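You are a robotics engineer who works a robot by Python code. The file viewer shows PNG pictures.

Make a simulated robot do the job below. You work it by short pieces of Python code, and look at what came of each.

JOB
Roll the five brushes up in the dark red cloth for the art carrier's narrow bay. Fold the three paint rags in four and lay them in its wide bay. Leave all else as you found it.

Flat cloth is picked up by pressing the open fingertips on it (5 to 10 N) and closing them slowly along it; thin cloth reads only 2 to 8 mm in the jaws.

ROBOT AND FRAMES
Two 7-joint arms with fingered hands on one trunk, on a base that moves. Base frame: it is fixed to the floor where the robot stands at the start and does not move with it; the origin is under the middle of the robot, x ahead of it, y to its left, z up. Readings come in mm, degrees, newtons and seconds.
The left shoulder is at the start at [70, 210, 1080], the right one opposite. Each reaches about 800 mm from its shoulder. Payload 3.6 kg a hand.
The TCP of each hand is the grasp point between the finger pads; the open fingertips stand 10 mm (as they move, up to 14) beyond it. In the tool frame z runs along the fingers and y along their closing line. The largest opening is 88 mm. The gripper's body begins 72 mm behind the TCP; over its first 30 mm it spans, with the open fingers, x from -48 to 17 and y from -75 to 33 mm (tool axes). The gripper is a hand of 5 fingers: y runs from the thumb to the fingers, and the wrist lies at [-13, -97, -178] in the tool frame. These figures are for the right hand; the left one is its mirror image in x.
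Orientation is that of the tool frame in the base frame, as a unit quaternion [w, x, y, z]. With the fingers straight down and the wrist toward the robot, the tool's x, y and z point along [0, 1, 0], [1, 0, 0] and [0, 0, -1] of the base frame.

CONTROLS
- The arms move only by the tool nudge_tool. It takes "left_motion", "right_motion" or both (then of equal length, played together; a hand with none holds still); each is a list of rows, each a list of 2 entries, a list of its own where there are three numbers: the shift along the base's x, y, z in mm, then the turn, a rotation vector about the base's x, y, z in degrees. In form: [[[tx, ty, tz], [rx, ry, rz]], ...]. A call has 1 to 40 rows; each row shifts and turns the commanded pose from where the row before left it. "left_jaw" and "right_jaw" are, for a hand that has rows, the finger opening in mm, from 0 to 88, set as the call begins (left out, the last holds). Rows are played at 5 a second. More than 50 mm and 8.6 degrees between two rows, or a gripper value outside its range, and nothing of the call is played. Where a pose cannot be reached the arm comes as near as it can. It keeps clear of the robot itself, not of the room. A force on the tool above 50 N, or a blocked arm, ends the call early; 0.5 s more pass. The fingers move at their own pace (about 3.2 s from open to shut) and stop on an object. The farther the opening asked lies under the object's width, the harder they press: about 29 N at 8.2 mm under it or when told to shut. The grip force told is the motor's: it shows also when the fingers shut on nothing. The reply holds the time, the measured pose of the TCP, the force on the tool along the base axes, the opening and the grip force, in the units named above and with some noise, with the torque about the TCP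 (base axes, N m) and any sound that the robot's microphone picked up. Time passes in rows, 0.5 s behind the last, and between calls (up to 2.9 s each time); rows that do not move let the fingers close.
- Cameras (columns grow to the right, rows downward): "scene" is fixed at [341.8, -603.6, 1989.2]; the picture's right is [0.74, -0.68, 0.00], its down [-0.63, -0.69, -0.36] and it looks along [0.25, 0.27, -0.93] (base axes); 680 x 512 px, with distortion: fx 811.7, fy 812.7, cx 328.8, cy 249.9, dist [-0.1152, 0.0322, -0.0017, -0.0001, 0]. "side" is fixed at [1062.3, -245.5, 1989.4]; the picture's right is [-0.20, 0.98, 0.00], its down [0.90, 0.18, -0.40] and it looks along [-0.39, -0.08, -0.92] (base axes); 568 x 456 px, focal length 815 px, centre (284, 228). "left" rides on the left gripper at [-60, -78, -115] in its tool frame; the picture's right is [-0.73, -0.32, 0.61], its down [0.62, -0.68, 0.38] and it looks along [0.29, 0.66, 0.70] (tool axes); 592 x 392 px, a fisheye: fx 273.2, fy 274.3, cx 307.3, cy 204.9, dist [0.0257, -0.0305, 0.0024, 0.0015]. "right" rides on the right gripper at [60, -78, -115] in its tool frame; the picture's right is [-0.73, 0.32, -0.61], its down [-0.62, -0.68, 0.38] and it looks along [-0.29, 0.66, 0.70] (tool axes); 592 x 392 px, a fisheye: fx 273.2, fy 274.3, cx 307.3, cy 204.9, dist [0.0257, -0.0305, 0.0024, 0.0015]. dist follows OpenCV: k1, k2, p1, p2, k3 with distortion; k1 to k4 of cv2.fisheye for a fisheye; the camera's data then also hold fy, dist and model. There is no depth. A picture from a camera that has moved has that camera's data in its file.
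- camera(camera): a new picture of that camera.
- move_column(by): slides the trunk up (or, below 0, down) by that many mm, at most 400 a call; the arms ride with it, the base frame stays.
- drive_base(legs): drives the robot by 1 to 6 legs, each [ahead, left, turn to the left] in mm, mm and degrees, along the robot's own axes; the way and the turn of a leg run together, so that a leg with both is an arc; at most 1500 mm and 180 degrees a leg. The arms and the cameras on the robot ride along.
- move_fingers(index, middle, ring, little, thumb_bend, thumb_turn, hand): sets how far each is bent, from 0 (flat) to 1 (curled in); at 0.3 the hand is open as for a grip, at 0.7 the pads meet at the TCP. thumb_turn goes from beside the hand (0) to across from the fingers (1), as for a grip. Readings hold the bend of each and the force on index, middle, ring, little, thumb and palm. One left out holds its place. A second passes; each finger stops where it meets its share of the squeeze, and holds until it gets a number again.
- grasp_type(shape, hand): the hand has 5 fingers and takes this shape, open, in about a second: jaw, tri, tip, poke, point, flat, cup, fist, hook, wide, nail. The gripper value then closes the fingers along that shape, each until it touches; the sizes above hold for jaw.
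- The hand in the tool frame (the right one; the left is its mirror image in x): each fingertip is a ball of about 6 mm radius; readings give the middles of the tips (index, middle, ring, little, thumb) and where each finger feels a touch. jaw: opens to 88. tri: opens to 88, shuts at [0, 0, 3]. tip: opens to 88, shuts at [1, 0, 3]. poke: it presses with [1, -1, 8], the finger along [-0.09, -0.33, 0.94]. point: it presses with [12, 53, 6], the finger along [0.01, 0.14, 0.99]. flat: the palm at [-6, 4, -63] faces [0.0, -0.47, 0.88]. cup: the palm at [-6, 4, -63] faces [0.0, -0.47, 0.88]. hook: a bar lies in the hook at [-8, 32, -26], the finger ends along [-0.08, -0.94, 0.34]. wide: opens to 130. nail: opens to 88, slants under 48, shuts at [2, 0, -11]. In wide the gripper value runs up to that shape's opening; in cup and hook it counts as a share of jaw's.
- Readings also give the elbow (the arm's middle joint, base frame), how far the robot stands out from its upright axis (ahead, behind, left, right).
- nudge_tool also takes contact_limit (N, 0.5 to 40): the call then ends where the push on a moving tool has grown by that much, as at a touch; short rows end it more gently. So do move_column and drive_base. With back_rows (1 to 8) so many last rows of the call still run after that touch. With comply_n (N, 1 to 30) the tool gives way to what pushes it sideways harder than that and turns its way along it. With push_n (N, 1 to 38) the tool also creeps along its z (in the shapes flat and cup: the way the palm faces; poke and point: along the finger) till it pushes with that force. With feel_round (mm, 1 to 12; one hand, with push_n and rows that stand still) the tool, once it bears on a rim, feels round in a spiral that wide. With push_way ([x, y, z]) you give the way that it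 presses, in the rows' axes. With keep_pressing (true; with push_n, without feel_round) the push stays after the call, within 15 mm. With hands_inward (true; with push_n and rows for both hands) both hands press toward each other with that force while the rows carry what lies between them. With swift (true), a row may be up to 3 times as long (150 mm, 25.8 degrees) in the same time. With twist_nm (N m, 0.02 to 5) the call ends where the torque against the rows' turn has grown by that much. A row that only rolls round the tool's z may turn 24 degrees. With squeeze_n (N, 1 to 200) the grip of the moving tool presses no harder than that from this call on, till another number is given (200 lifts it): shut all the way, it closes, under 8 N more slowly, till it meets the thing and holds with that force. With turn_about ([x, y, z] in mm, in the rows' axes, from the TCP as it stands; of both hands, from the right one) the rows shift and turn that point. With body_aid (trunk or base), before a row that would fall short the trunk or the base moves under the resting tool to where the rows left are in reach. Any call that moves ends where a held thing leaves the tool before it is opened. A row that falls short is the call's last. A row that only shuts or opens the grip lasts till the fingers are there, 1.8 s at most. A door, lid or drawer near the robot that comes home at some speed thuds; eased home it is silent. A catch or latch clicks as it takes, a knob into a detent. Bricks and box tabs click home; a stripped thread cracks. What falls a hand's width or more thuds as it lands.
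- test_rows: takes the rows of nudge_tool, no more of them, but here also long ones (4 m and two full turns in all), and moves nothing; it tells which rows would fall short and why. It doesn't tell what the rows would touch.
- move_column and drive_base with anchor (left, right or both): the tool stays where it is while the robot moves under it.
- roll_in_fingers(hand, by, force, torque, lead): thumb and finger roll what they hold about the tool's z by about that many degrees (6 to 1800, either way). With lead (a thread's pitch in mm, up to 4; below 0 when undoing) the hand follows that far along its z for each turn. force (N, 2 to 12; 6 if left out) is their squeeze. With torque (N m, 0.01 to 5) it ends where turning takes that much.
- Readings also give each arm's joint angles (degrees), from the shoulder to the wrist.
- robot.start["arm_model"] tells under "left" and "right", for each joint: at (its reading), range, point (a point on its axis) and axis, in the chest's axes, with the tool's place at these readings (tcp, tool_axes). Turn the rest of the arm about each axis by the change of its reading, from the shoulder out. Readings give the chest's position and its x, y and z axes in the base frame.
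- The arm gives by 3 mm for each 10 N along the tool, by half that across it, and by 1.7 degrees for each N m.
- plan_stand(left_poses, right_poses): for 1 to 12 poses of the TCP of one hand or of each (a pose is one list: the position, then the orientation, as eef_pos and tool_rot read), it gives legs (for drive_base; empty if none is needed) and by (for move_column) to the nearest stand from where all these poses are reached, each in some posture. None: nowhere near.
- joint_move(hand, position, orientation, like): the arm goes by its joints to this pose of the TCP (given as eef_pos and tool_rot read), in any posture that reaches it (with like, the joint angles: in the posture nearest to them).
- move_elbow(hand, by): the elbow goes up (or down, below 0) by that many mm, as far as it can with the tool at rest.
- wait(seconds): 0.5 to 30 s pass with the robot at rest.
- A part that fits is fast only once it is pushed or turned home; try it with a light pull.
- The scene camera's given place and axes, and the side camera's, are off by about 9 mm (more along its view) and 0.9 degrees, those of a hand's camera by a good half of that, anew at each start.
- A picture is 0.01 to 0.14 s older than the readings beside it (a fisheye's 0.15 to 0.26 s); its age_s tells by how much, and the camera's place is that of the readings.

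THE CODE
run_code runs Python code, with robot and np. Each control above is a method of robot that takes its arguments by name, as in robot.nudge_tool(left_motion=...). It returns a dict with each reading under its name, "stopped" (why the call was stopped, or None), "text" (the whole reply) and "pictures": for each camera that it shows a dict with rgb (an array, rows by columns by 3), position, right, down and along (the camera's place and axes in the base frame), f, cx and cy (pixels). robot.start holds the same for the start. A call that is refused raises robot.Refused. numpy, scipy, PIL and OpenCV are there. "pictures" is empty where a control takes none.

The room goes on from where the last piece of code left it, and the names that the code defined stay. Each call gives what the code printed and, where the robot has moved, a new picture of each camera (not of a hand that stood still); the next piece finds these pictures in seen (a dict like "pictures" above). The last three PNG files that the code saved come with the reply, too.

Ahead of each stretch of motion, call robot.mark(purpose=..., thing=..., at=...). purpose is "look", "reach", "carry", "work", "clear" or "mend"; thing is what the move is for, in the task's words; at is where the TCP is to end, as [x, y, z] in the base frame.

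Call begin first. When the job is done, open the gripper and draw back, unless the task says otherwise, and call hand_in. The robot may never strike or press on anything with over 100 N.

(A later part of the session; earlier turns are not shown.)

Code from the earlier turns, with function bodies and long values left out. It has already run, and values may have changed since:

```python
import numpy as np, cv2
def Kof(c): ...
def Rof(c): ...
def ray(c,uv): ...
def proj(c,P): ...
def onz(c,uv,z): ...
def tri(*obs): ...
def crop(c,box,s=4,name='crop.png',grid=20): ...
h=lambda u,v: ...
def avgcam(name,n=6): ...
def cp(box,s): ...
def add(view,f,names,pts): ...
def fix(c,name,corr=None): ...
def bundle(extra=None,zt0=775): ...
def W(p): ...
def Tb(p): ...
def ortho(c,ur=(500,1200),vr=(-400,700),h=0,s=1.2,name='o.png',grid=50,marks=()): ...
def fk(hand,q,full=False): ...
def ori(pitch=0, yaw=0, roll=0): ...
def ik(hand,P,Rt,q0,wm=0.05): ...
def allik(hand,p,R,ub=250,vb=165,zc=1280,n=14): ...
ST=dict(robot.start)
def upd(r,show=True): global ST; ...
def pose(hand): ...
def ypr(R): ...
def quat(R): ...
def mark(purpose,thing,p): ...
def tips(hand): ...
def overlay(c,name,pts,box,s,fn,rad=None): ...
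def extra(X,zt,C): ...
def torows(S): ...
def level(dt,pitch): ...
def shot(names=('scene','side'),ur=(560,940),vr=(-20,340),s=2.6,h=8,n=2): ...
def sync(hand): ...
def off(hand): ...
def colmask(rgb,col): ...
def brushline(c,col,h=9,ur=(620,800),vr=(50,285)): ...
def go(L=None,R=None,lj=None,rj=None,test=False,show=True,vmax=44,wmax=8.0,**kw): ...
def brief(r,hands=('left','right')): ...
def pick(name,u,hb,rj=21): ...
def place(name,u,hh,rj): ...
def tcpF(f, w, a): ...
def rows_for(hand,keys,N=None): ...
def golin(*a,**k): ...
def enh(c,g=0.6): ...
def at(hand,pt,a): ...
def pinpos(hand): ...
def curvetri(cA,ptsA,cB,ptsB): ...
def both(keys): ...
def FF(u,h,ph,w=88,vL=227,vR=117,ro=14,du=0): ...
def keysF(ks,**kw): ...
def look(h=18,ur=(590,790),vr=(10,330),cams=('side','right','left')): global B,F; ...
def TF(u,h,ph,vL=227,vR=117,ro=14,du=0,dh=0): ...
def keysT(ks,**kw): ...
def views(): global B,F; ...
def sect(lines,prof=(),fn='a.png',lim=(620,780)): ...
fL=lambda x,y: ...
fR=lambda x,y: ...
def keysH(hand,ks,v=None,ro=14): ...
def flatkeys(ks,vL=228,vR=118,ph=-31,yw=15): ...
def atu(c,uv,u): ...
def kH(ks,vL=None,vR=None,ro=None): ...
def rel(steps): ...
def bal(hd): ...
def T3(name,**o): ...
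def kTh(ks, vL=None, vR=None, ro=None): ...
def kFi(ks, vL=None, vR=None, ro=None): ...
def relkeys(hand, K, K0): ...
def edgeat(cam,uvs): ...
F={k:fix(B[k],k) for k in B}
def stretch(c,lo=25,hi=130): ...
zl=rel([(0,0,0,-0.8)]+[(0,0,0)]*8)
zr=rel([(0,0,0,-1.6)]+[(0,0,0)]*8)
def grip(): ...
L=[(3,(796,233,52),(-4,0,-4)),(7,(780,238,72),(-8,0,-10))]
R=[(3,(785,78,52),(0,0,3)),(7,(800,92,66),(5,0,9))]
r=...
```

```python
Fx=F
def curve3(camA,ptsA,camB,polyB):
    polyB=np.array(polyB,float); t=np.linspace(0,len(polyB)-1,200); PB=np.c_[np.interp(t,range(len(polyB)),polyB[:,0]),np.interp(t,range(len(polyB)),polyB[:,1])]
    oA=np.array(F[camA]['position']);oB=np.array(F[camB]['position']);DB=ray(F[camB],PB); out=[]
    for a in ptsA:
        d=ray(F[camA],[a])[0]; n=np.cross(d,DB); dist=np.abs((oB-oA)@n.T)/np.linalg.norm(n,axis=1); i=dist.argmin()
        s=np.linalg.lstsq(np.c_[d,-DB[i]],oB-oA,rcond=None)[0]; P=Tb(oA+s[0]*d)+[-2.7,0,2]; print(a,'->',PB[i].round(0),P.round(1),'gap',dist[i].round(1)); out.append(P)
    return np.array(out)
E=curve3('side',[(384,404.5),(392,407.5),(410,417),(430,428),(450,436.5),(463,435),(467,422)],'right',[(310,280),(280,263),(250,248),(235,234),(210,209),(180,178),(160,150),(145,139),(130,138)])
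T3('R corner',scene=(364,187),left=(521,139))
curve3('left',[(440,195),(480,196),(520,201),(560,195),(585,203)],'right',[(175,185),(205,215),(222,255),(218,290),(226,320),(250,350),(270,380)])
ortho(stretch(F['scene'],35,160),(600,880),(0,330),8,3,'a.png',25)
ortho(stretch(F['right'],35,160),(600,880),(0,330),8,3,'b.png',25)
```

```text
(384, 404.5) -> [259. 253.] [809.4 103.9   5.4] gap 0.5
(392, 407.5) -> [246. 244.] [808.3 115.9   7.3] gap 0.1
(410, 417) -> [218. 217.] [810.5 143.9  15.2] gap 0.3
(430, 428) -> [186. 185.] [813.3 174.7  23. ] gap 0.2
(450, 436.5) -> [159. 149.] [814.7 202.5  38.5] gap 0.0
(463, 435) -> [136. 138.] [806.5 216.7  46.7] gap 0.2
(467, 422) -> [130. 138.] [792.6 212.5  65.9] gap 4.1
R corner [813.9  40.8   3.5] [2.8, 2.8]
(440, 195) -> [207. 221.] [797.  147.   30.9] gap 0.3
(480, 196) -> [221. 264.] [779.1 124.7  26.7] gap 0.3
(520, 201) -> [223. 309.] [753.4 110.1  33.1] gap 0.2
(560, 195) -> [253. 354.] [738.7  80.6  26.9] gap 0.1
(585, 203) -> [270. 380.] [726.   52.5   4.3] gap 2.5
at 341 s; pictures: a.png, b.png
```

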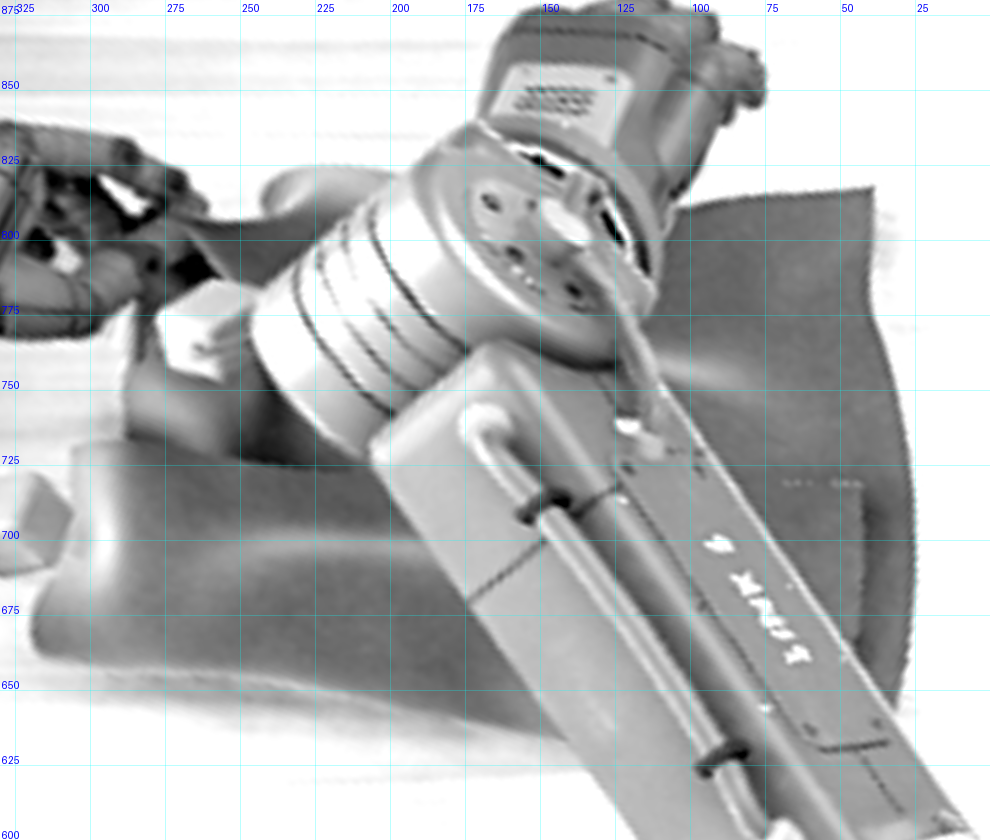

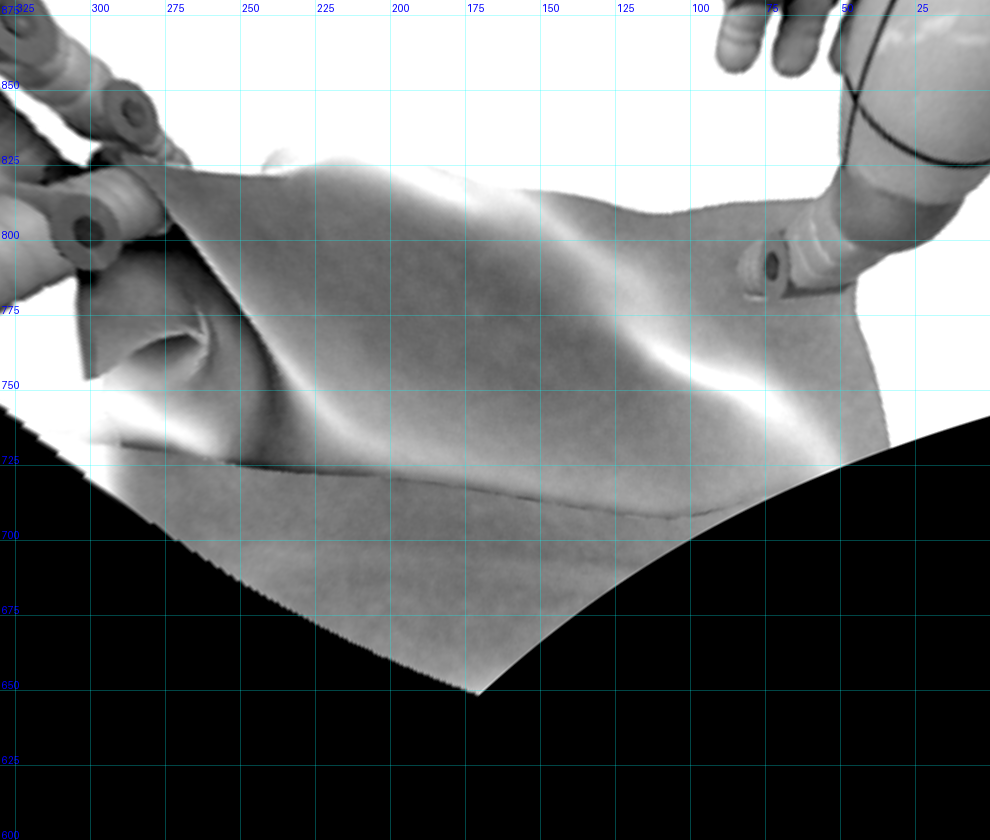

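```python
R=[(3,(790,97,48),(1,0,5)),(6,(781,100,22),(-0.5,0,2)),(7,(781,100,16),(-0.5,0,2))]
r=go(R=R,test=True)
if 'every row' in r['text']:
    mark('mend','dark red cloth',(781,100,15))
    r=go(R=R,rj=38,show=False)
    r=robot.nudge_tool(right_motion=rel([(0,0,0)]*3),push_n=6,push_way=[0,0,-1]); upd(r)
    print(bal('right'),tips('right').round(1)); views()
```

```text
7 every row is in reach
right fingertips at the last pose, as now bent (base frame): [[803.0, -140.0, 809.0], [799.0, -154.0, 808.0], [795.0, -167.0, 811.0], [792.0, -180.0, 820.0], [747.0, -128.0, 809.0]]
t 343.6 stopped None
 L p [778.9 238.4  71.9] pyr [-7.9 -0.2 -9.9] F [-0.2 -0.3  0. ] w 0.0 g 29.4 ff [0.0, 0.1, 0.0, 0.0, 0.0, 0.1] q [14, 16, -36, 93, 0, -53, 45] touch None
 R p [780.9 100.6  14.1] pyr [-0.5 -0.2  2. ] F [-0.4  0.2  7.6] w 38.9 g 0.0 ff [0.0, 0.1, 0.1, 0.1, 0.0, 0.0] q [20, 10, -42, 76, -4, -56, 47] touch None
(array([-0.4,  0.2,  7.6]), array([-0.1, -0. , -0. ]), np.float64(0.7)) [[806.4 105.9  12.5]
 [805.9  91.5  10.9]
 [805.4  77.   13.8]
 [807.9  63.6  22.8]
 [755.  100.2  12.2]]
at 344 s; pictures: scene, right, side, a.png, b.png, c.png
```

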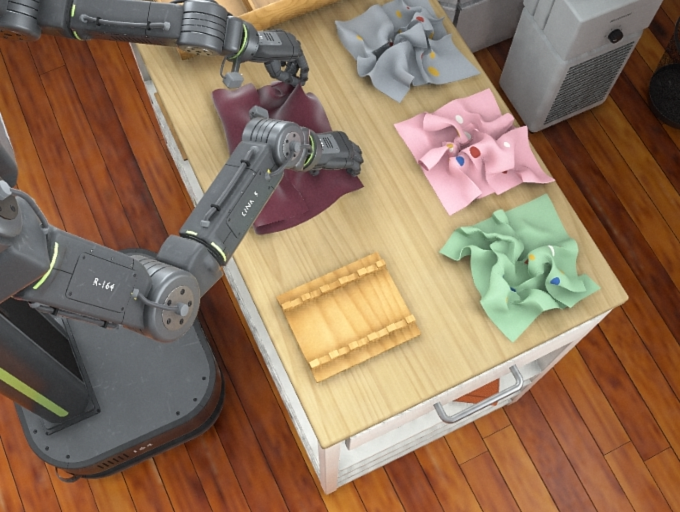

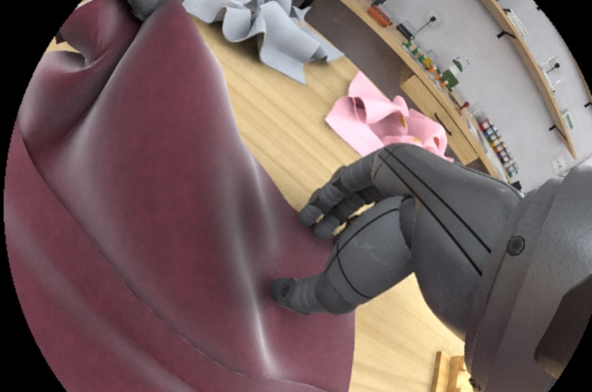

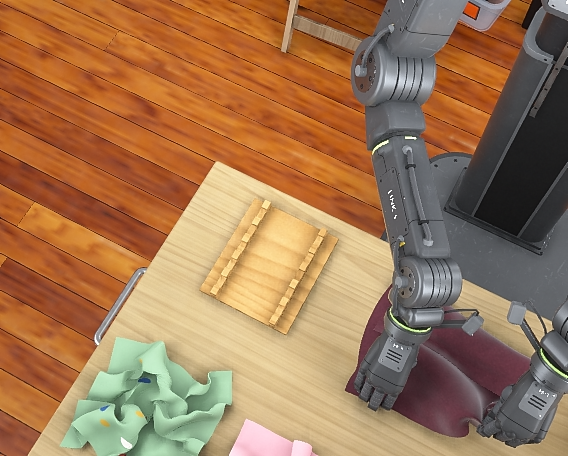

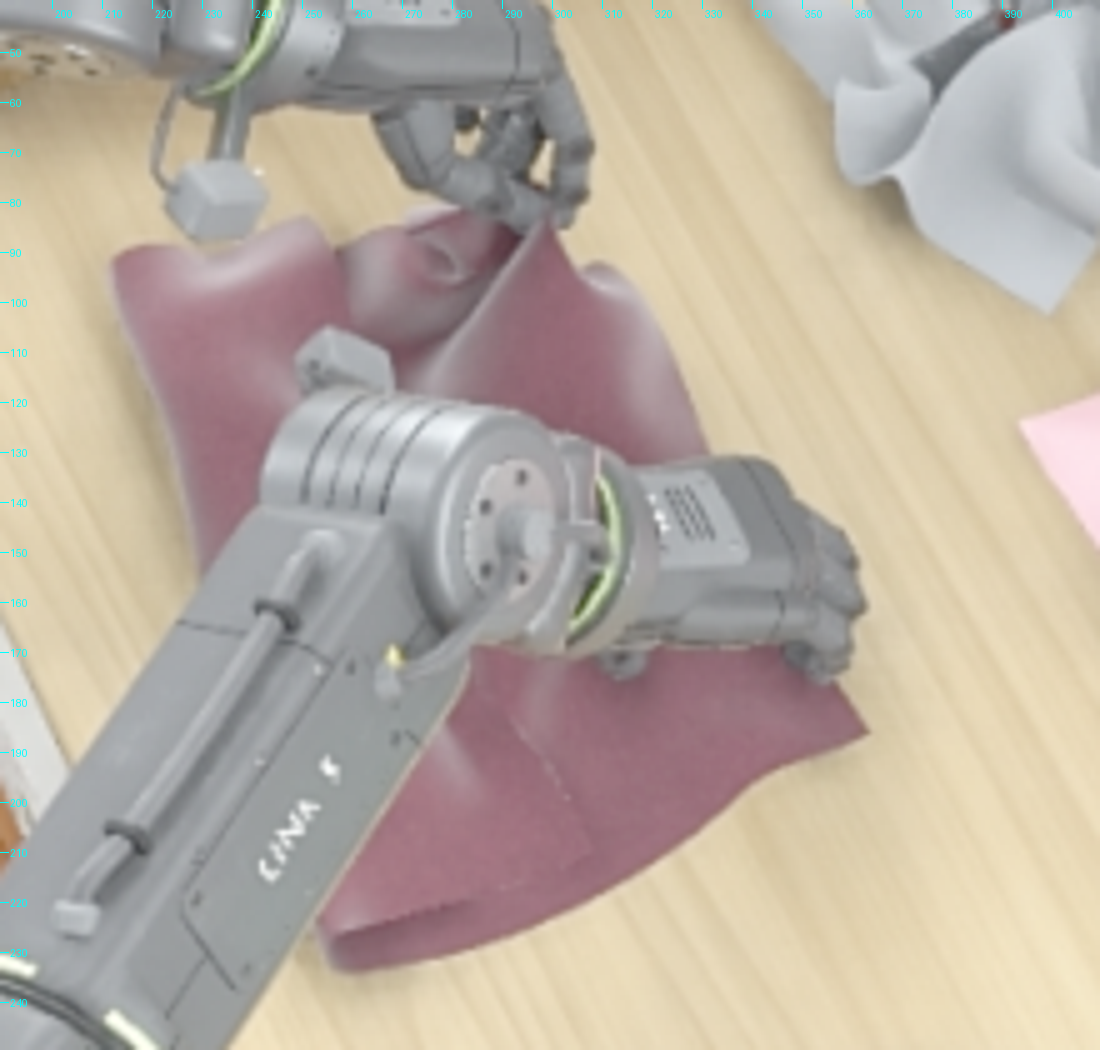

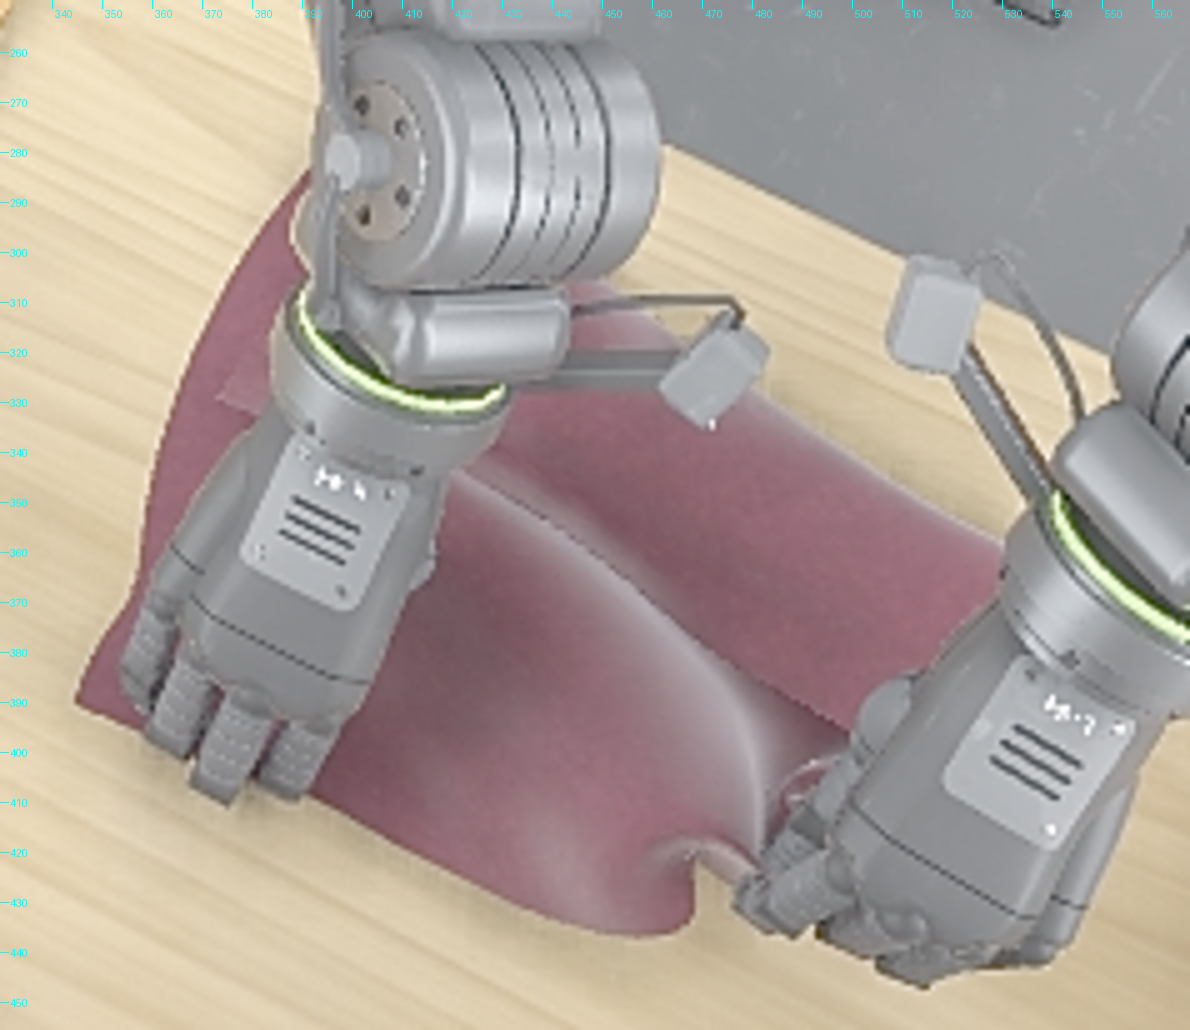

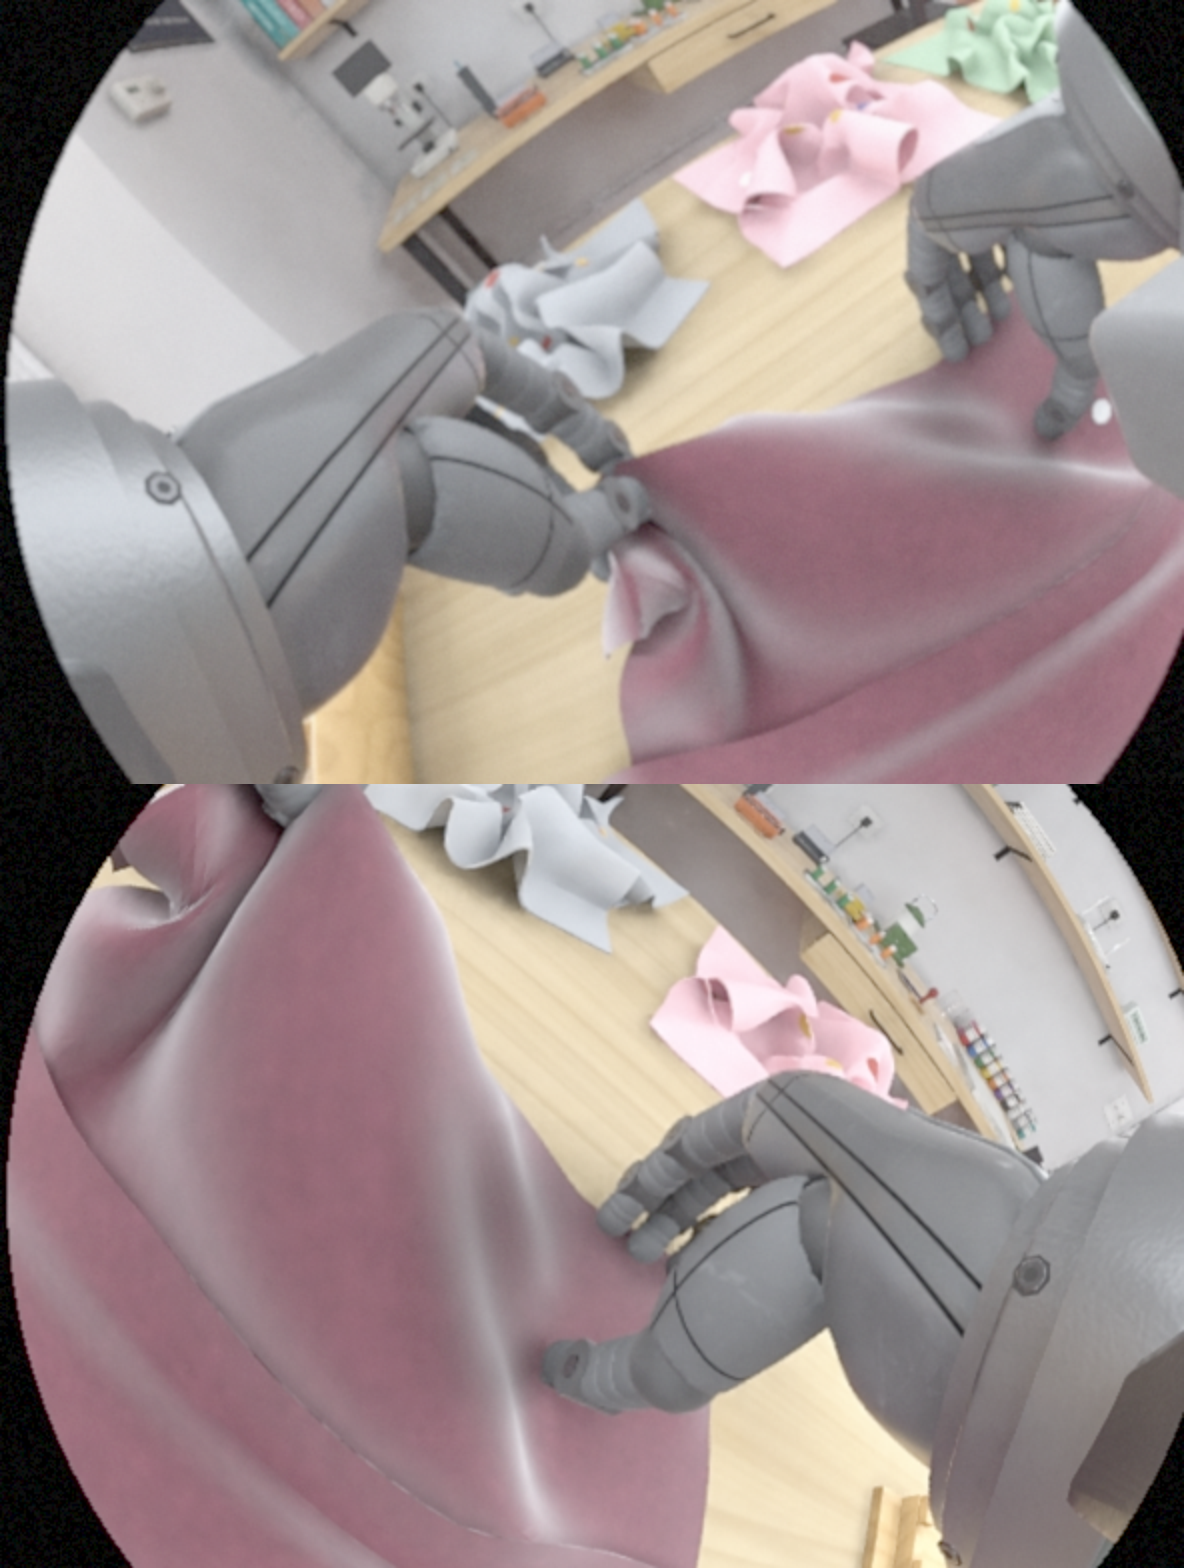

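```python
r=robot.nudge_tool(right_motion=rel([(0,0,0)]*4),right_jaw=16,push_n=6,push_way=[0,0,-1]); upd(r)
print(bal('right'),tips('right').round(1)); views()
```

```text
t 345.5 stopped None
 L p [779.3 238.3  72. ] pyr [-7.9 -0.2 -9.9] F [-0.6 -0.7 -0.1] w 0.0 g 29.5 ff [0.1, 0.0, 0.1, 0.0, 0.1, 0.0] q [14, 16, -36, 93, 0, -53, 45] touch None
 R p [781.6 100.6  13.3] pyr [-0.8 -0.2  2. ] F [ 1.7 -0.1  7.2] w 10.6 g 1.1 ff [0.1, 0.1, 0.0, 0.0, 0.0, 0.1] q [20, 10, -42, 76, -4, -55, 47] touch None
(array([ 1.7, -0.1,  7.2]), array([-0. , -0.1,  0. ]), np.float64(7.9)) [[790.1 106.1  12. ]
 [791.3  90.6  11.2]
 [788.5  77.3  11.8]
 [789.9  64.3  21.7]
 [773.7 101.6  12.8]]
at 346 s; pictures: scene, right, side, a.png, b.png, c.png
```

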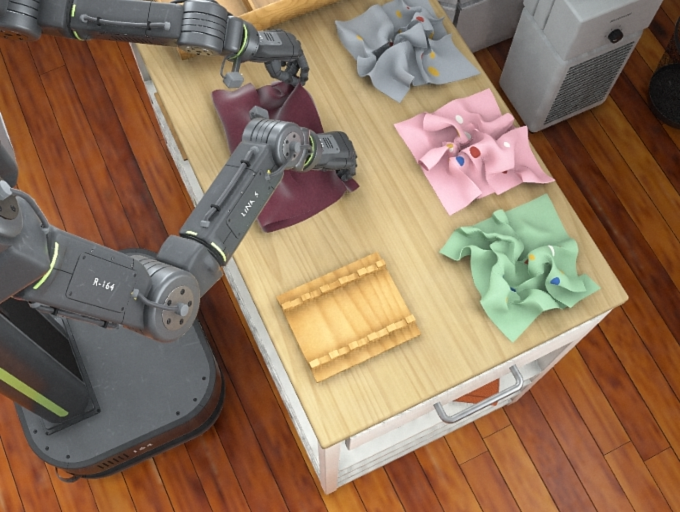

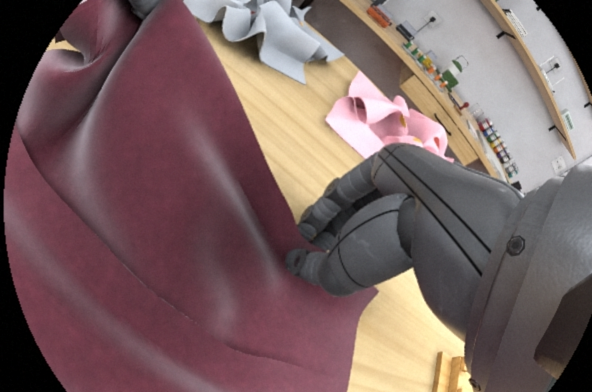

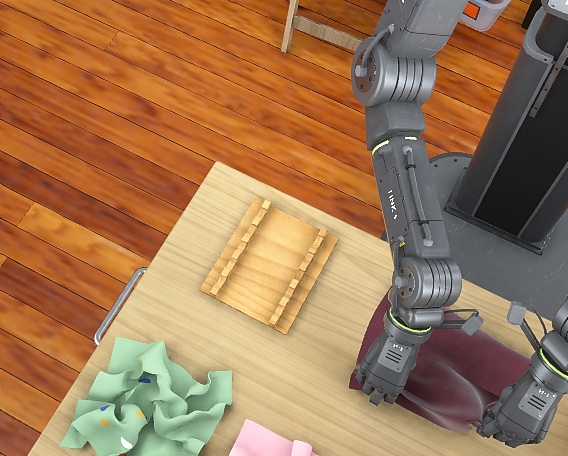

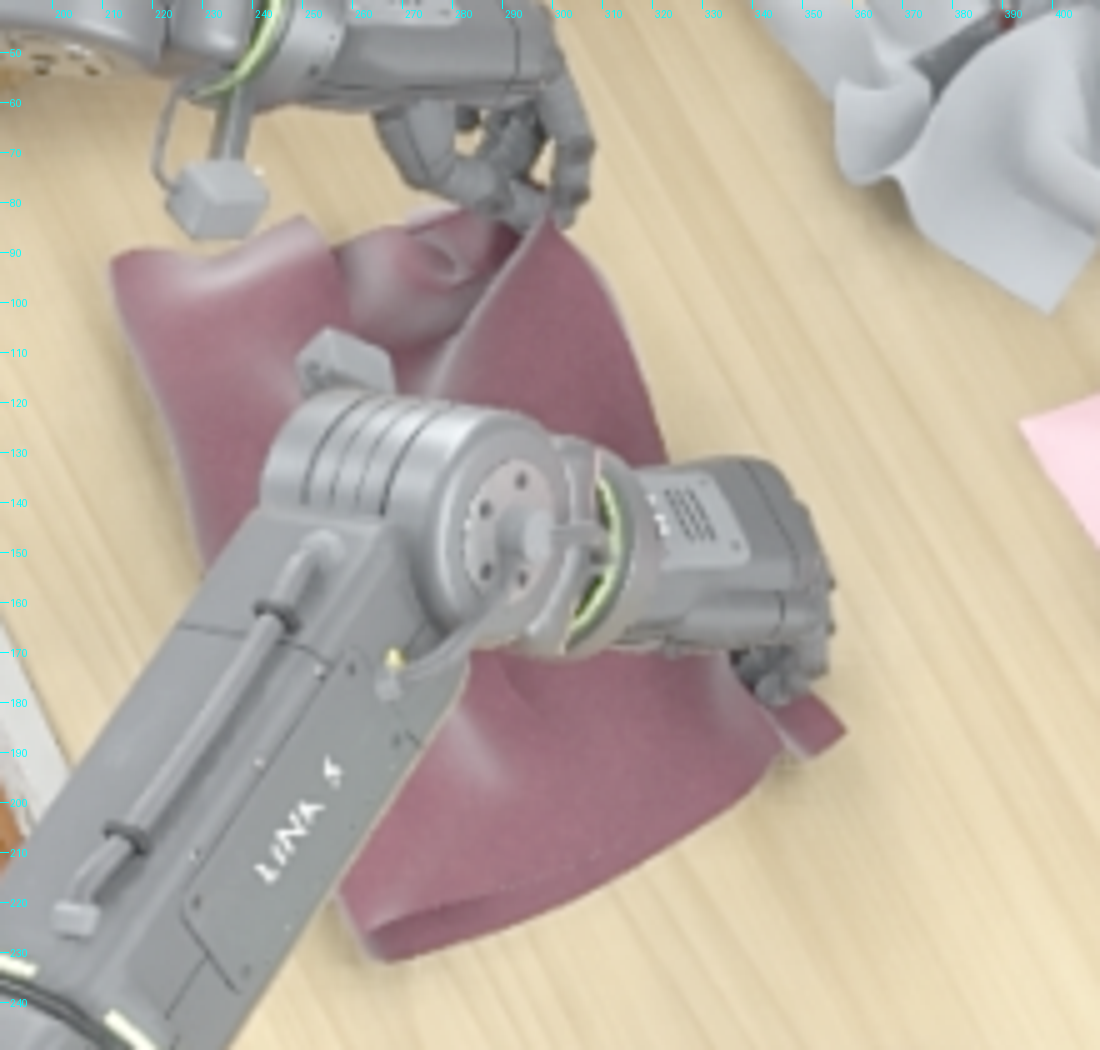

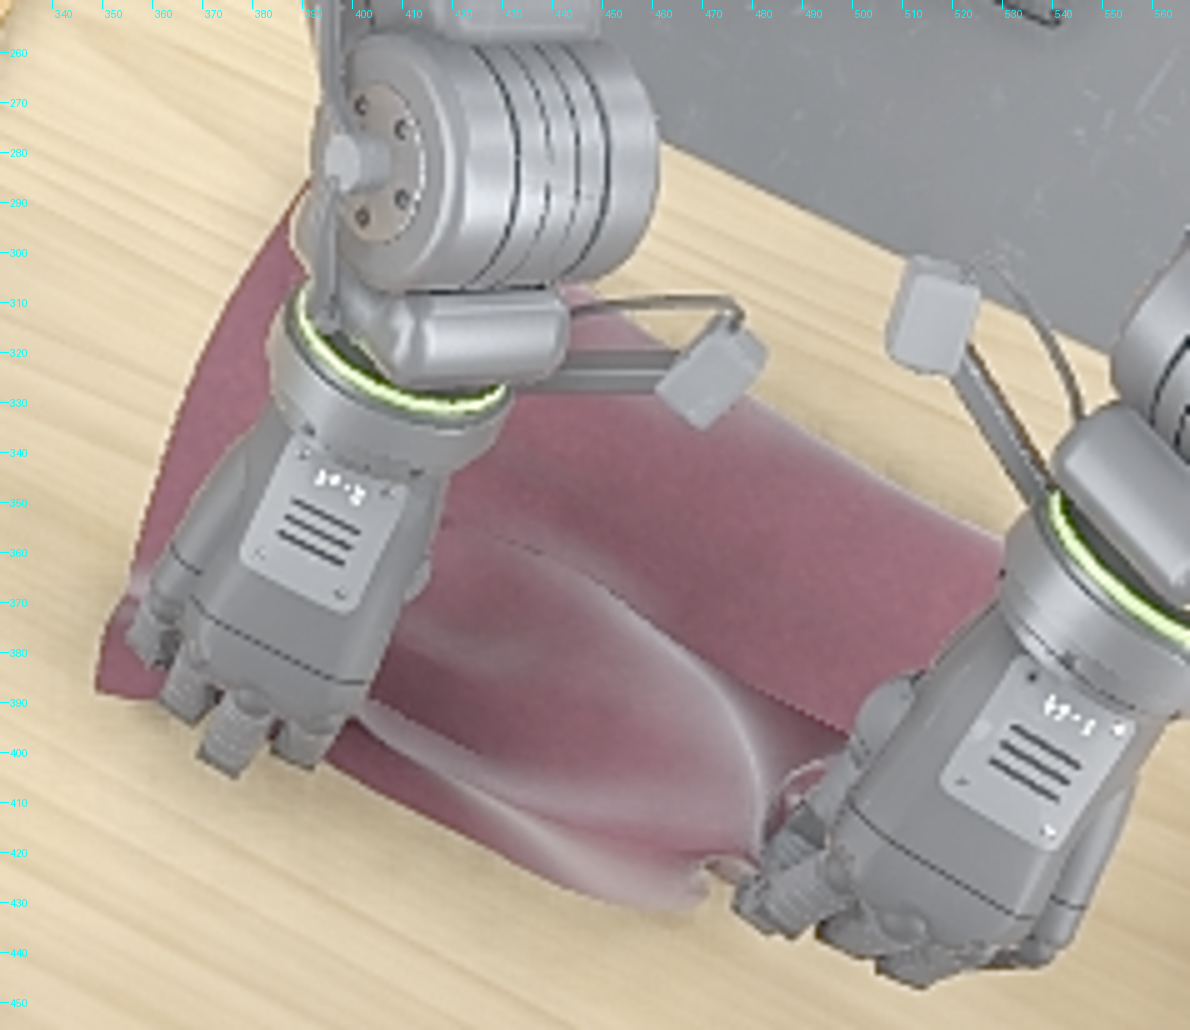

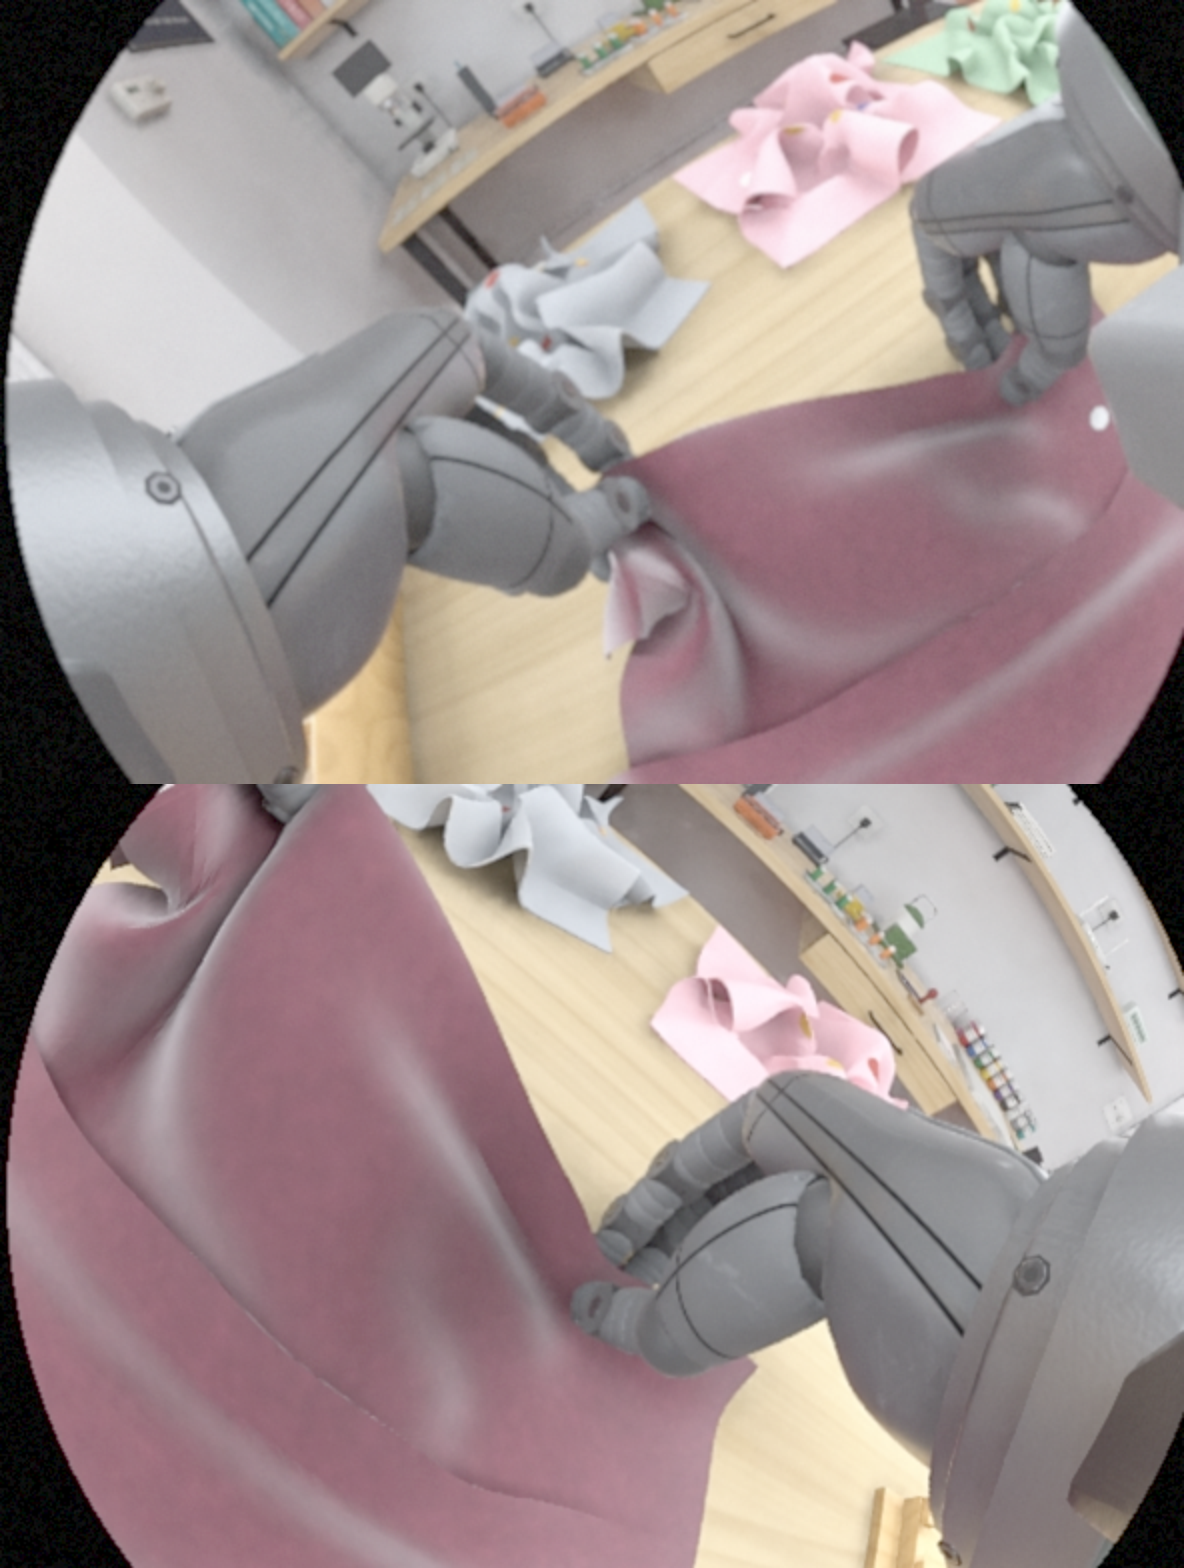

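```python
r=robot.nudge_tool(right_motion=rel([(0,0,0.5),(0,0,0.5),(0,0,0),(0,0,0)]),right_jaw=0,squeeze_n=200); upd(r); grip(); sync('right')
mark('work','dark red cloth',(770,100,45))
r=go(R=[(1,(781,100,20),(-1,0,3)),(4,(772,101,45),(-5,0,7))]); grip(); views()
```

```text
t 347.0 stopped None
 L p [779.3 238.7  71.9] pyr [-7.9 -0.2 -9.9] F [-0.1 -1.   0.3] w 0.0 g 29.0 ff [0.1, 0.0, 0.0, 0.1, 0.0, 0.0] q [14, 16, -36, 93, 0, -53, 45] touch None
 R p [781.1 101.5  13.3] pyr [-0.9 -0.1  2. ] F [0.2 1.2 4.9] w 4.3 g 29.6 ff [0.0, 0.0, 0.0, 0.0, 0.0, 0.1] q [20, 10, -42, 76, -4, -55, 47] touch None
left 9.7 [[-6.0, 11.5, 4.2], [8.1, -8.3, 0.1], [23.1, 0.0, -0.5], [-3.9, 4.2, -1.9]]
right 12.5 [[4.1, 7.7, 1.9], [-9.7, 7.8, 2.0], [-22.4, 2.5, 1.6], [0.0, -3.9, -0.1]]
t 348.4 stopped None
 R p [771.8  99.2  44.5] pyr [-4.7 -0.2  7. ] F [ 0.   0.3 -0.4] w 1.7 g 29.7 ff [0.0, 0.0, 0.0, 0.0, 0.0, 0.0] q [15, 14, -40, 88, -3, -55, 48] touch None
left 9.7 [[-6.0, 11.5, 4.2], [8.1, -8.3, 0.1], [23.1, 0.0, -0.5], [-3.9, 4.2, -1.9]]
right 10.9 [[5.0, 5.9, 3.1], [-10.8, 7.5, 3.1], [-23.2, 2.0, 0.2], [0.4, -3.7, 0.9]]
at 350 s; pictures: scene, right, side, a.png, b.png, c.png
```

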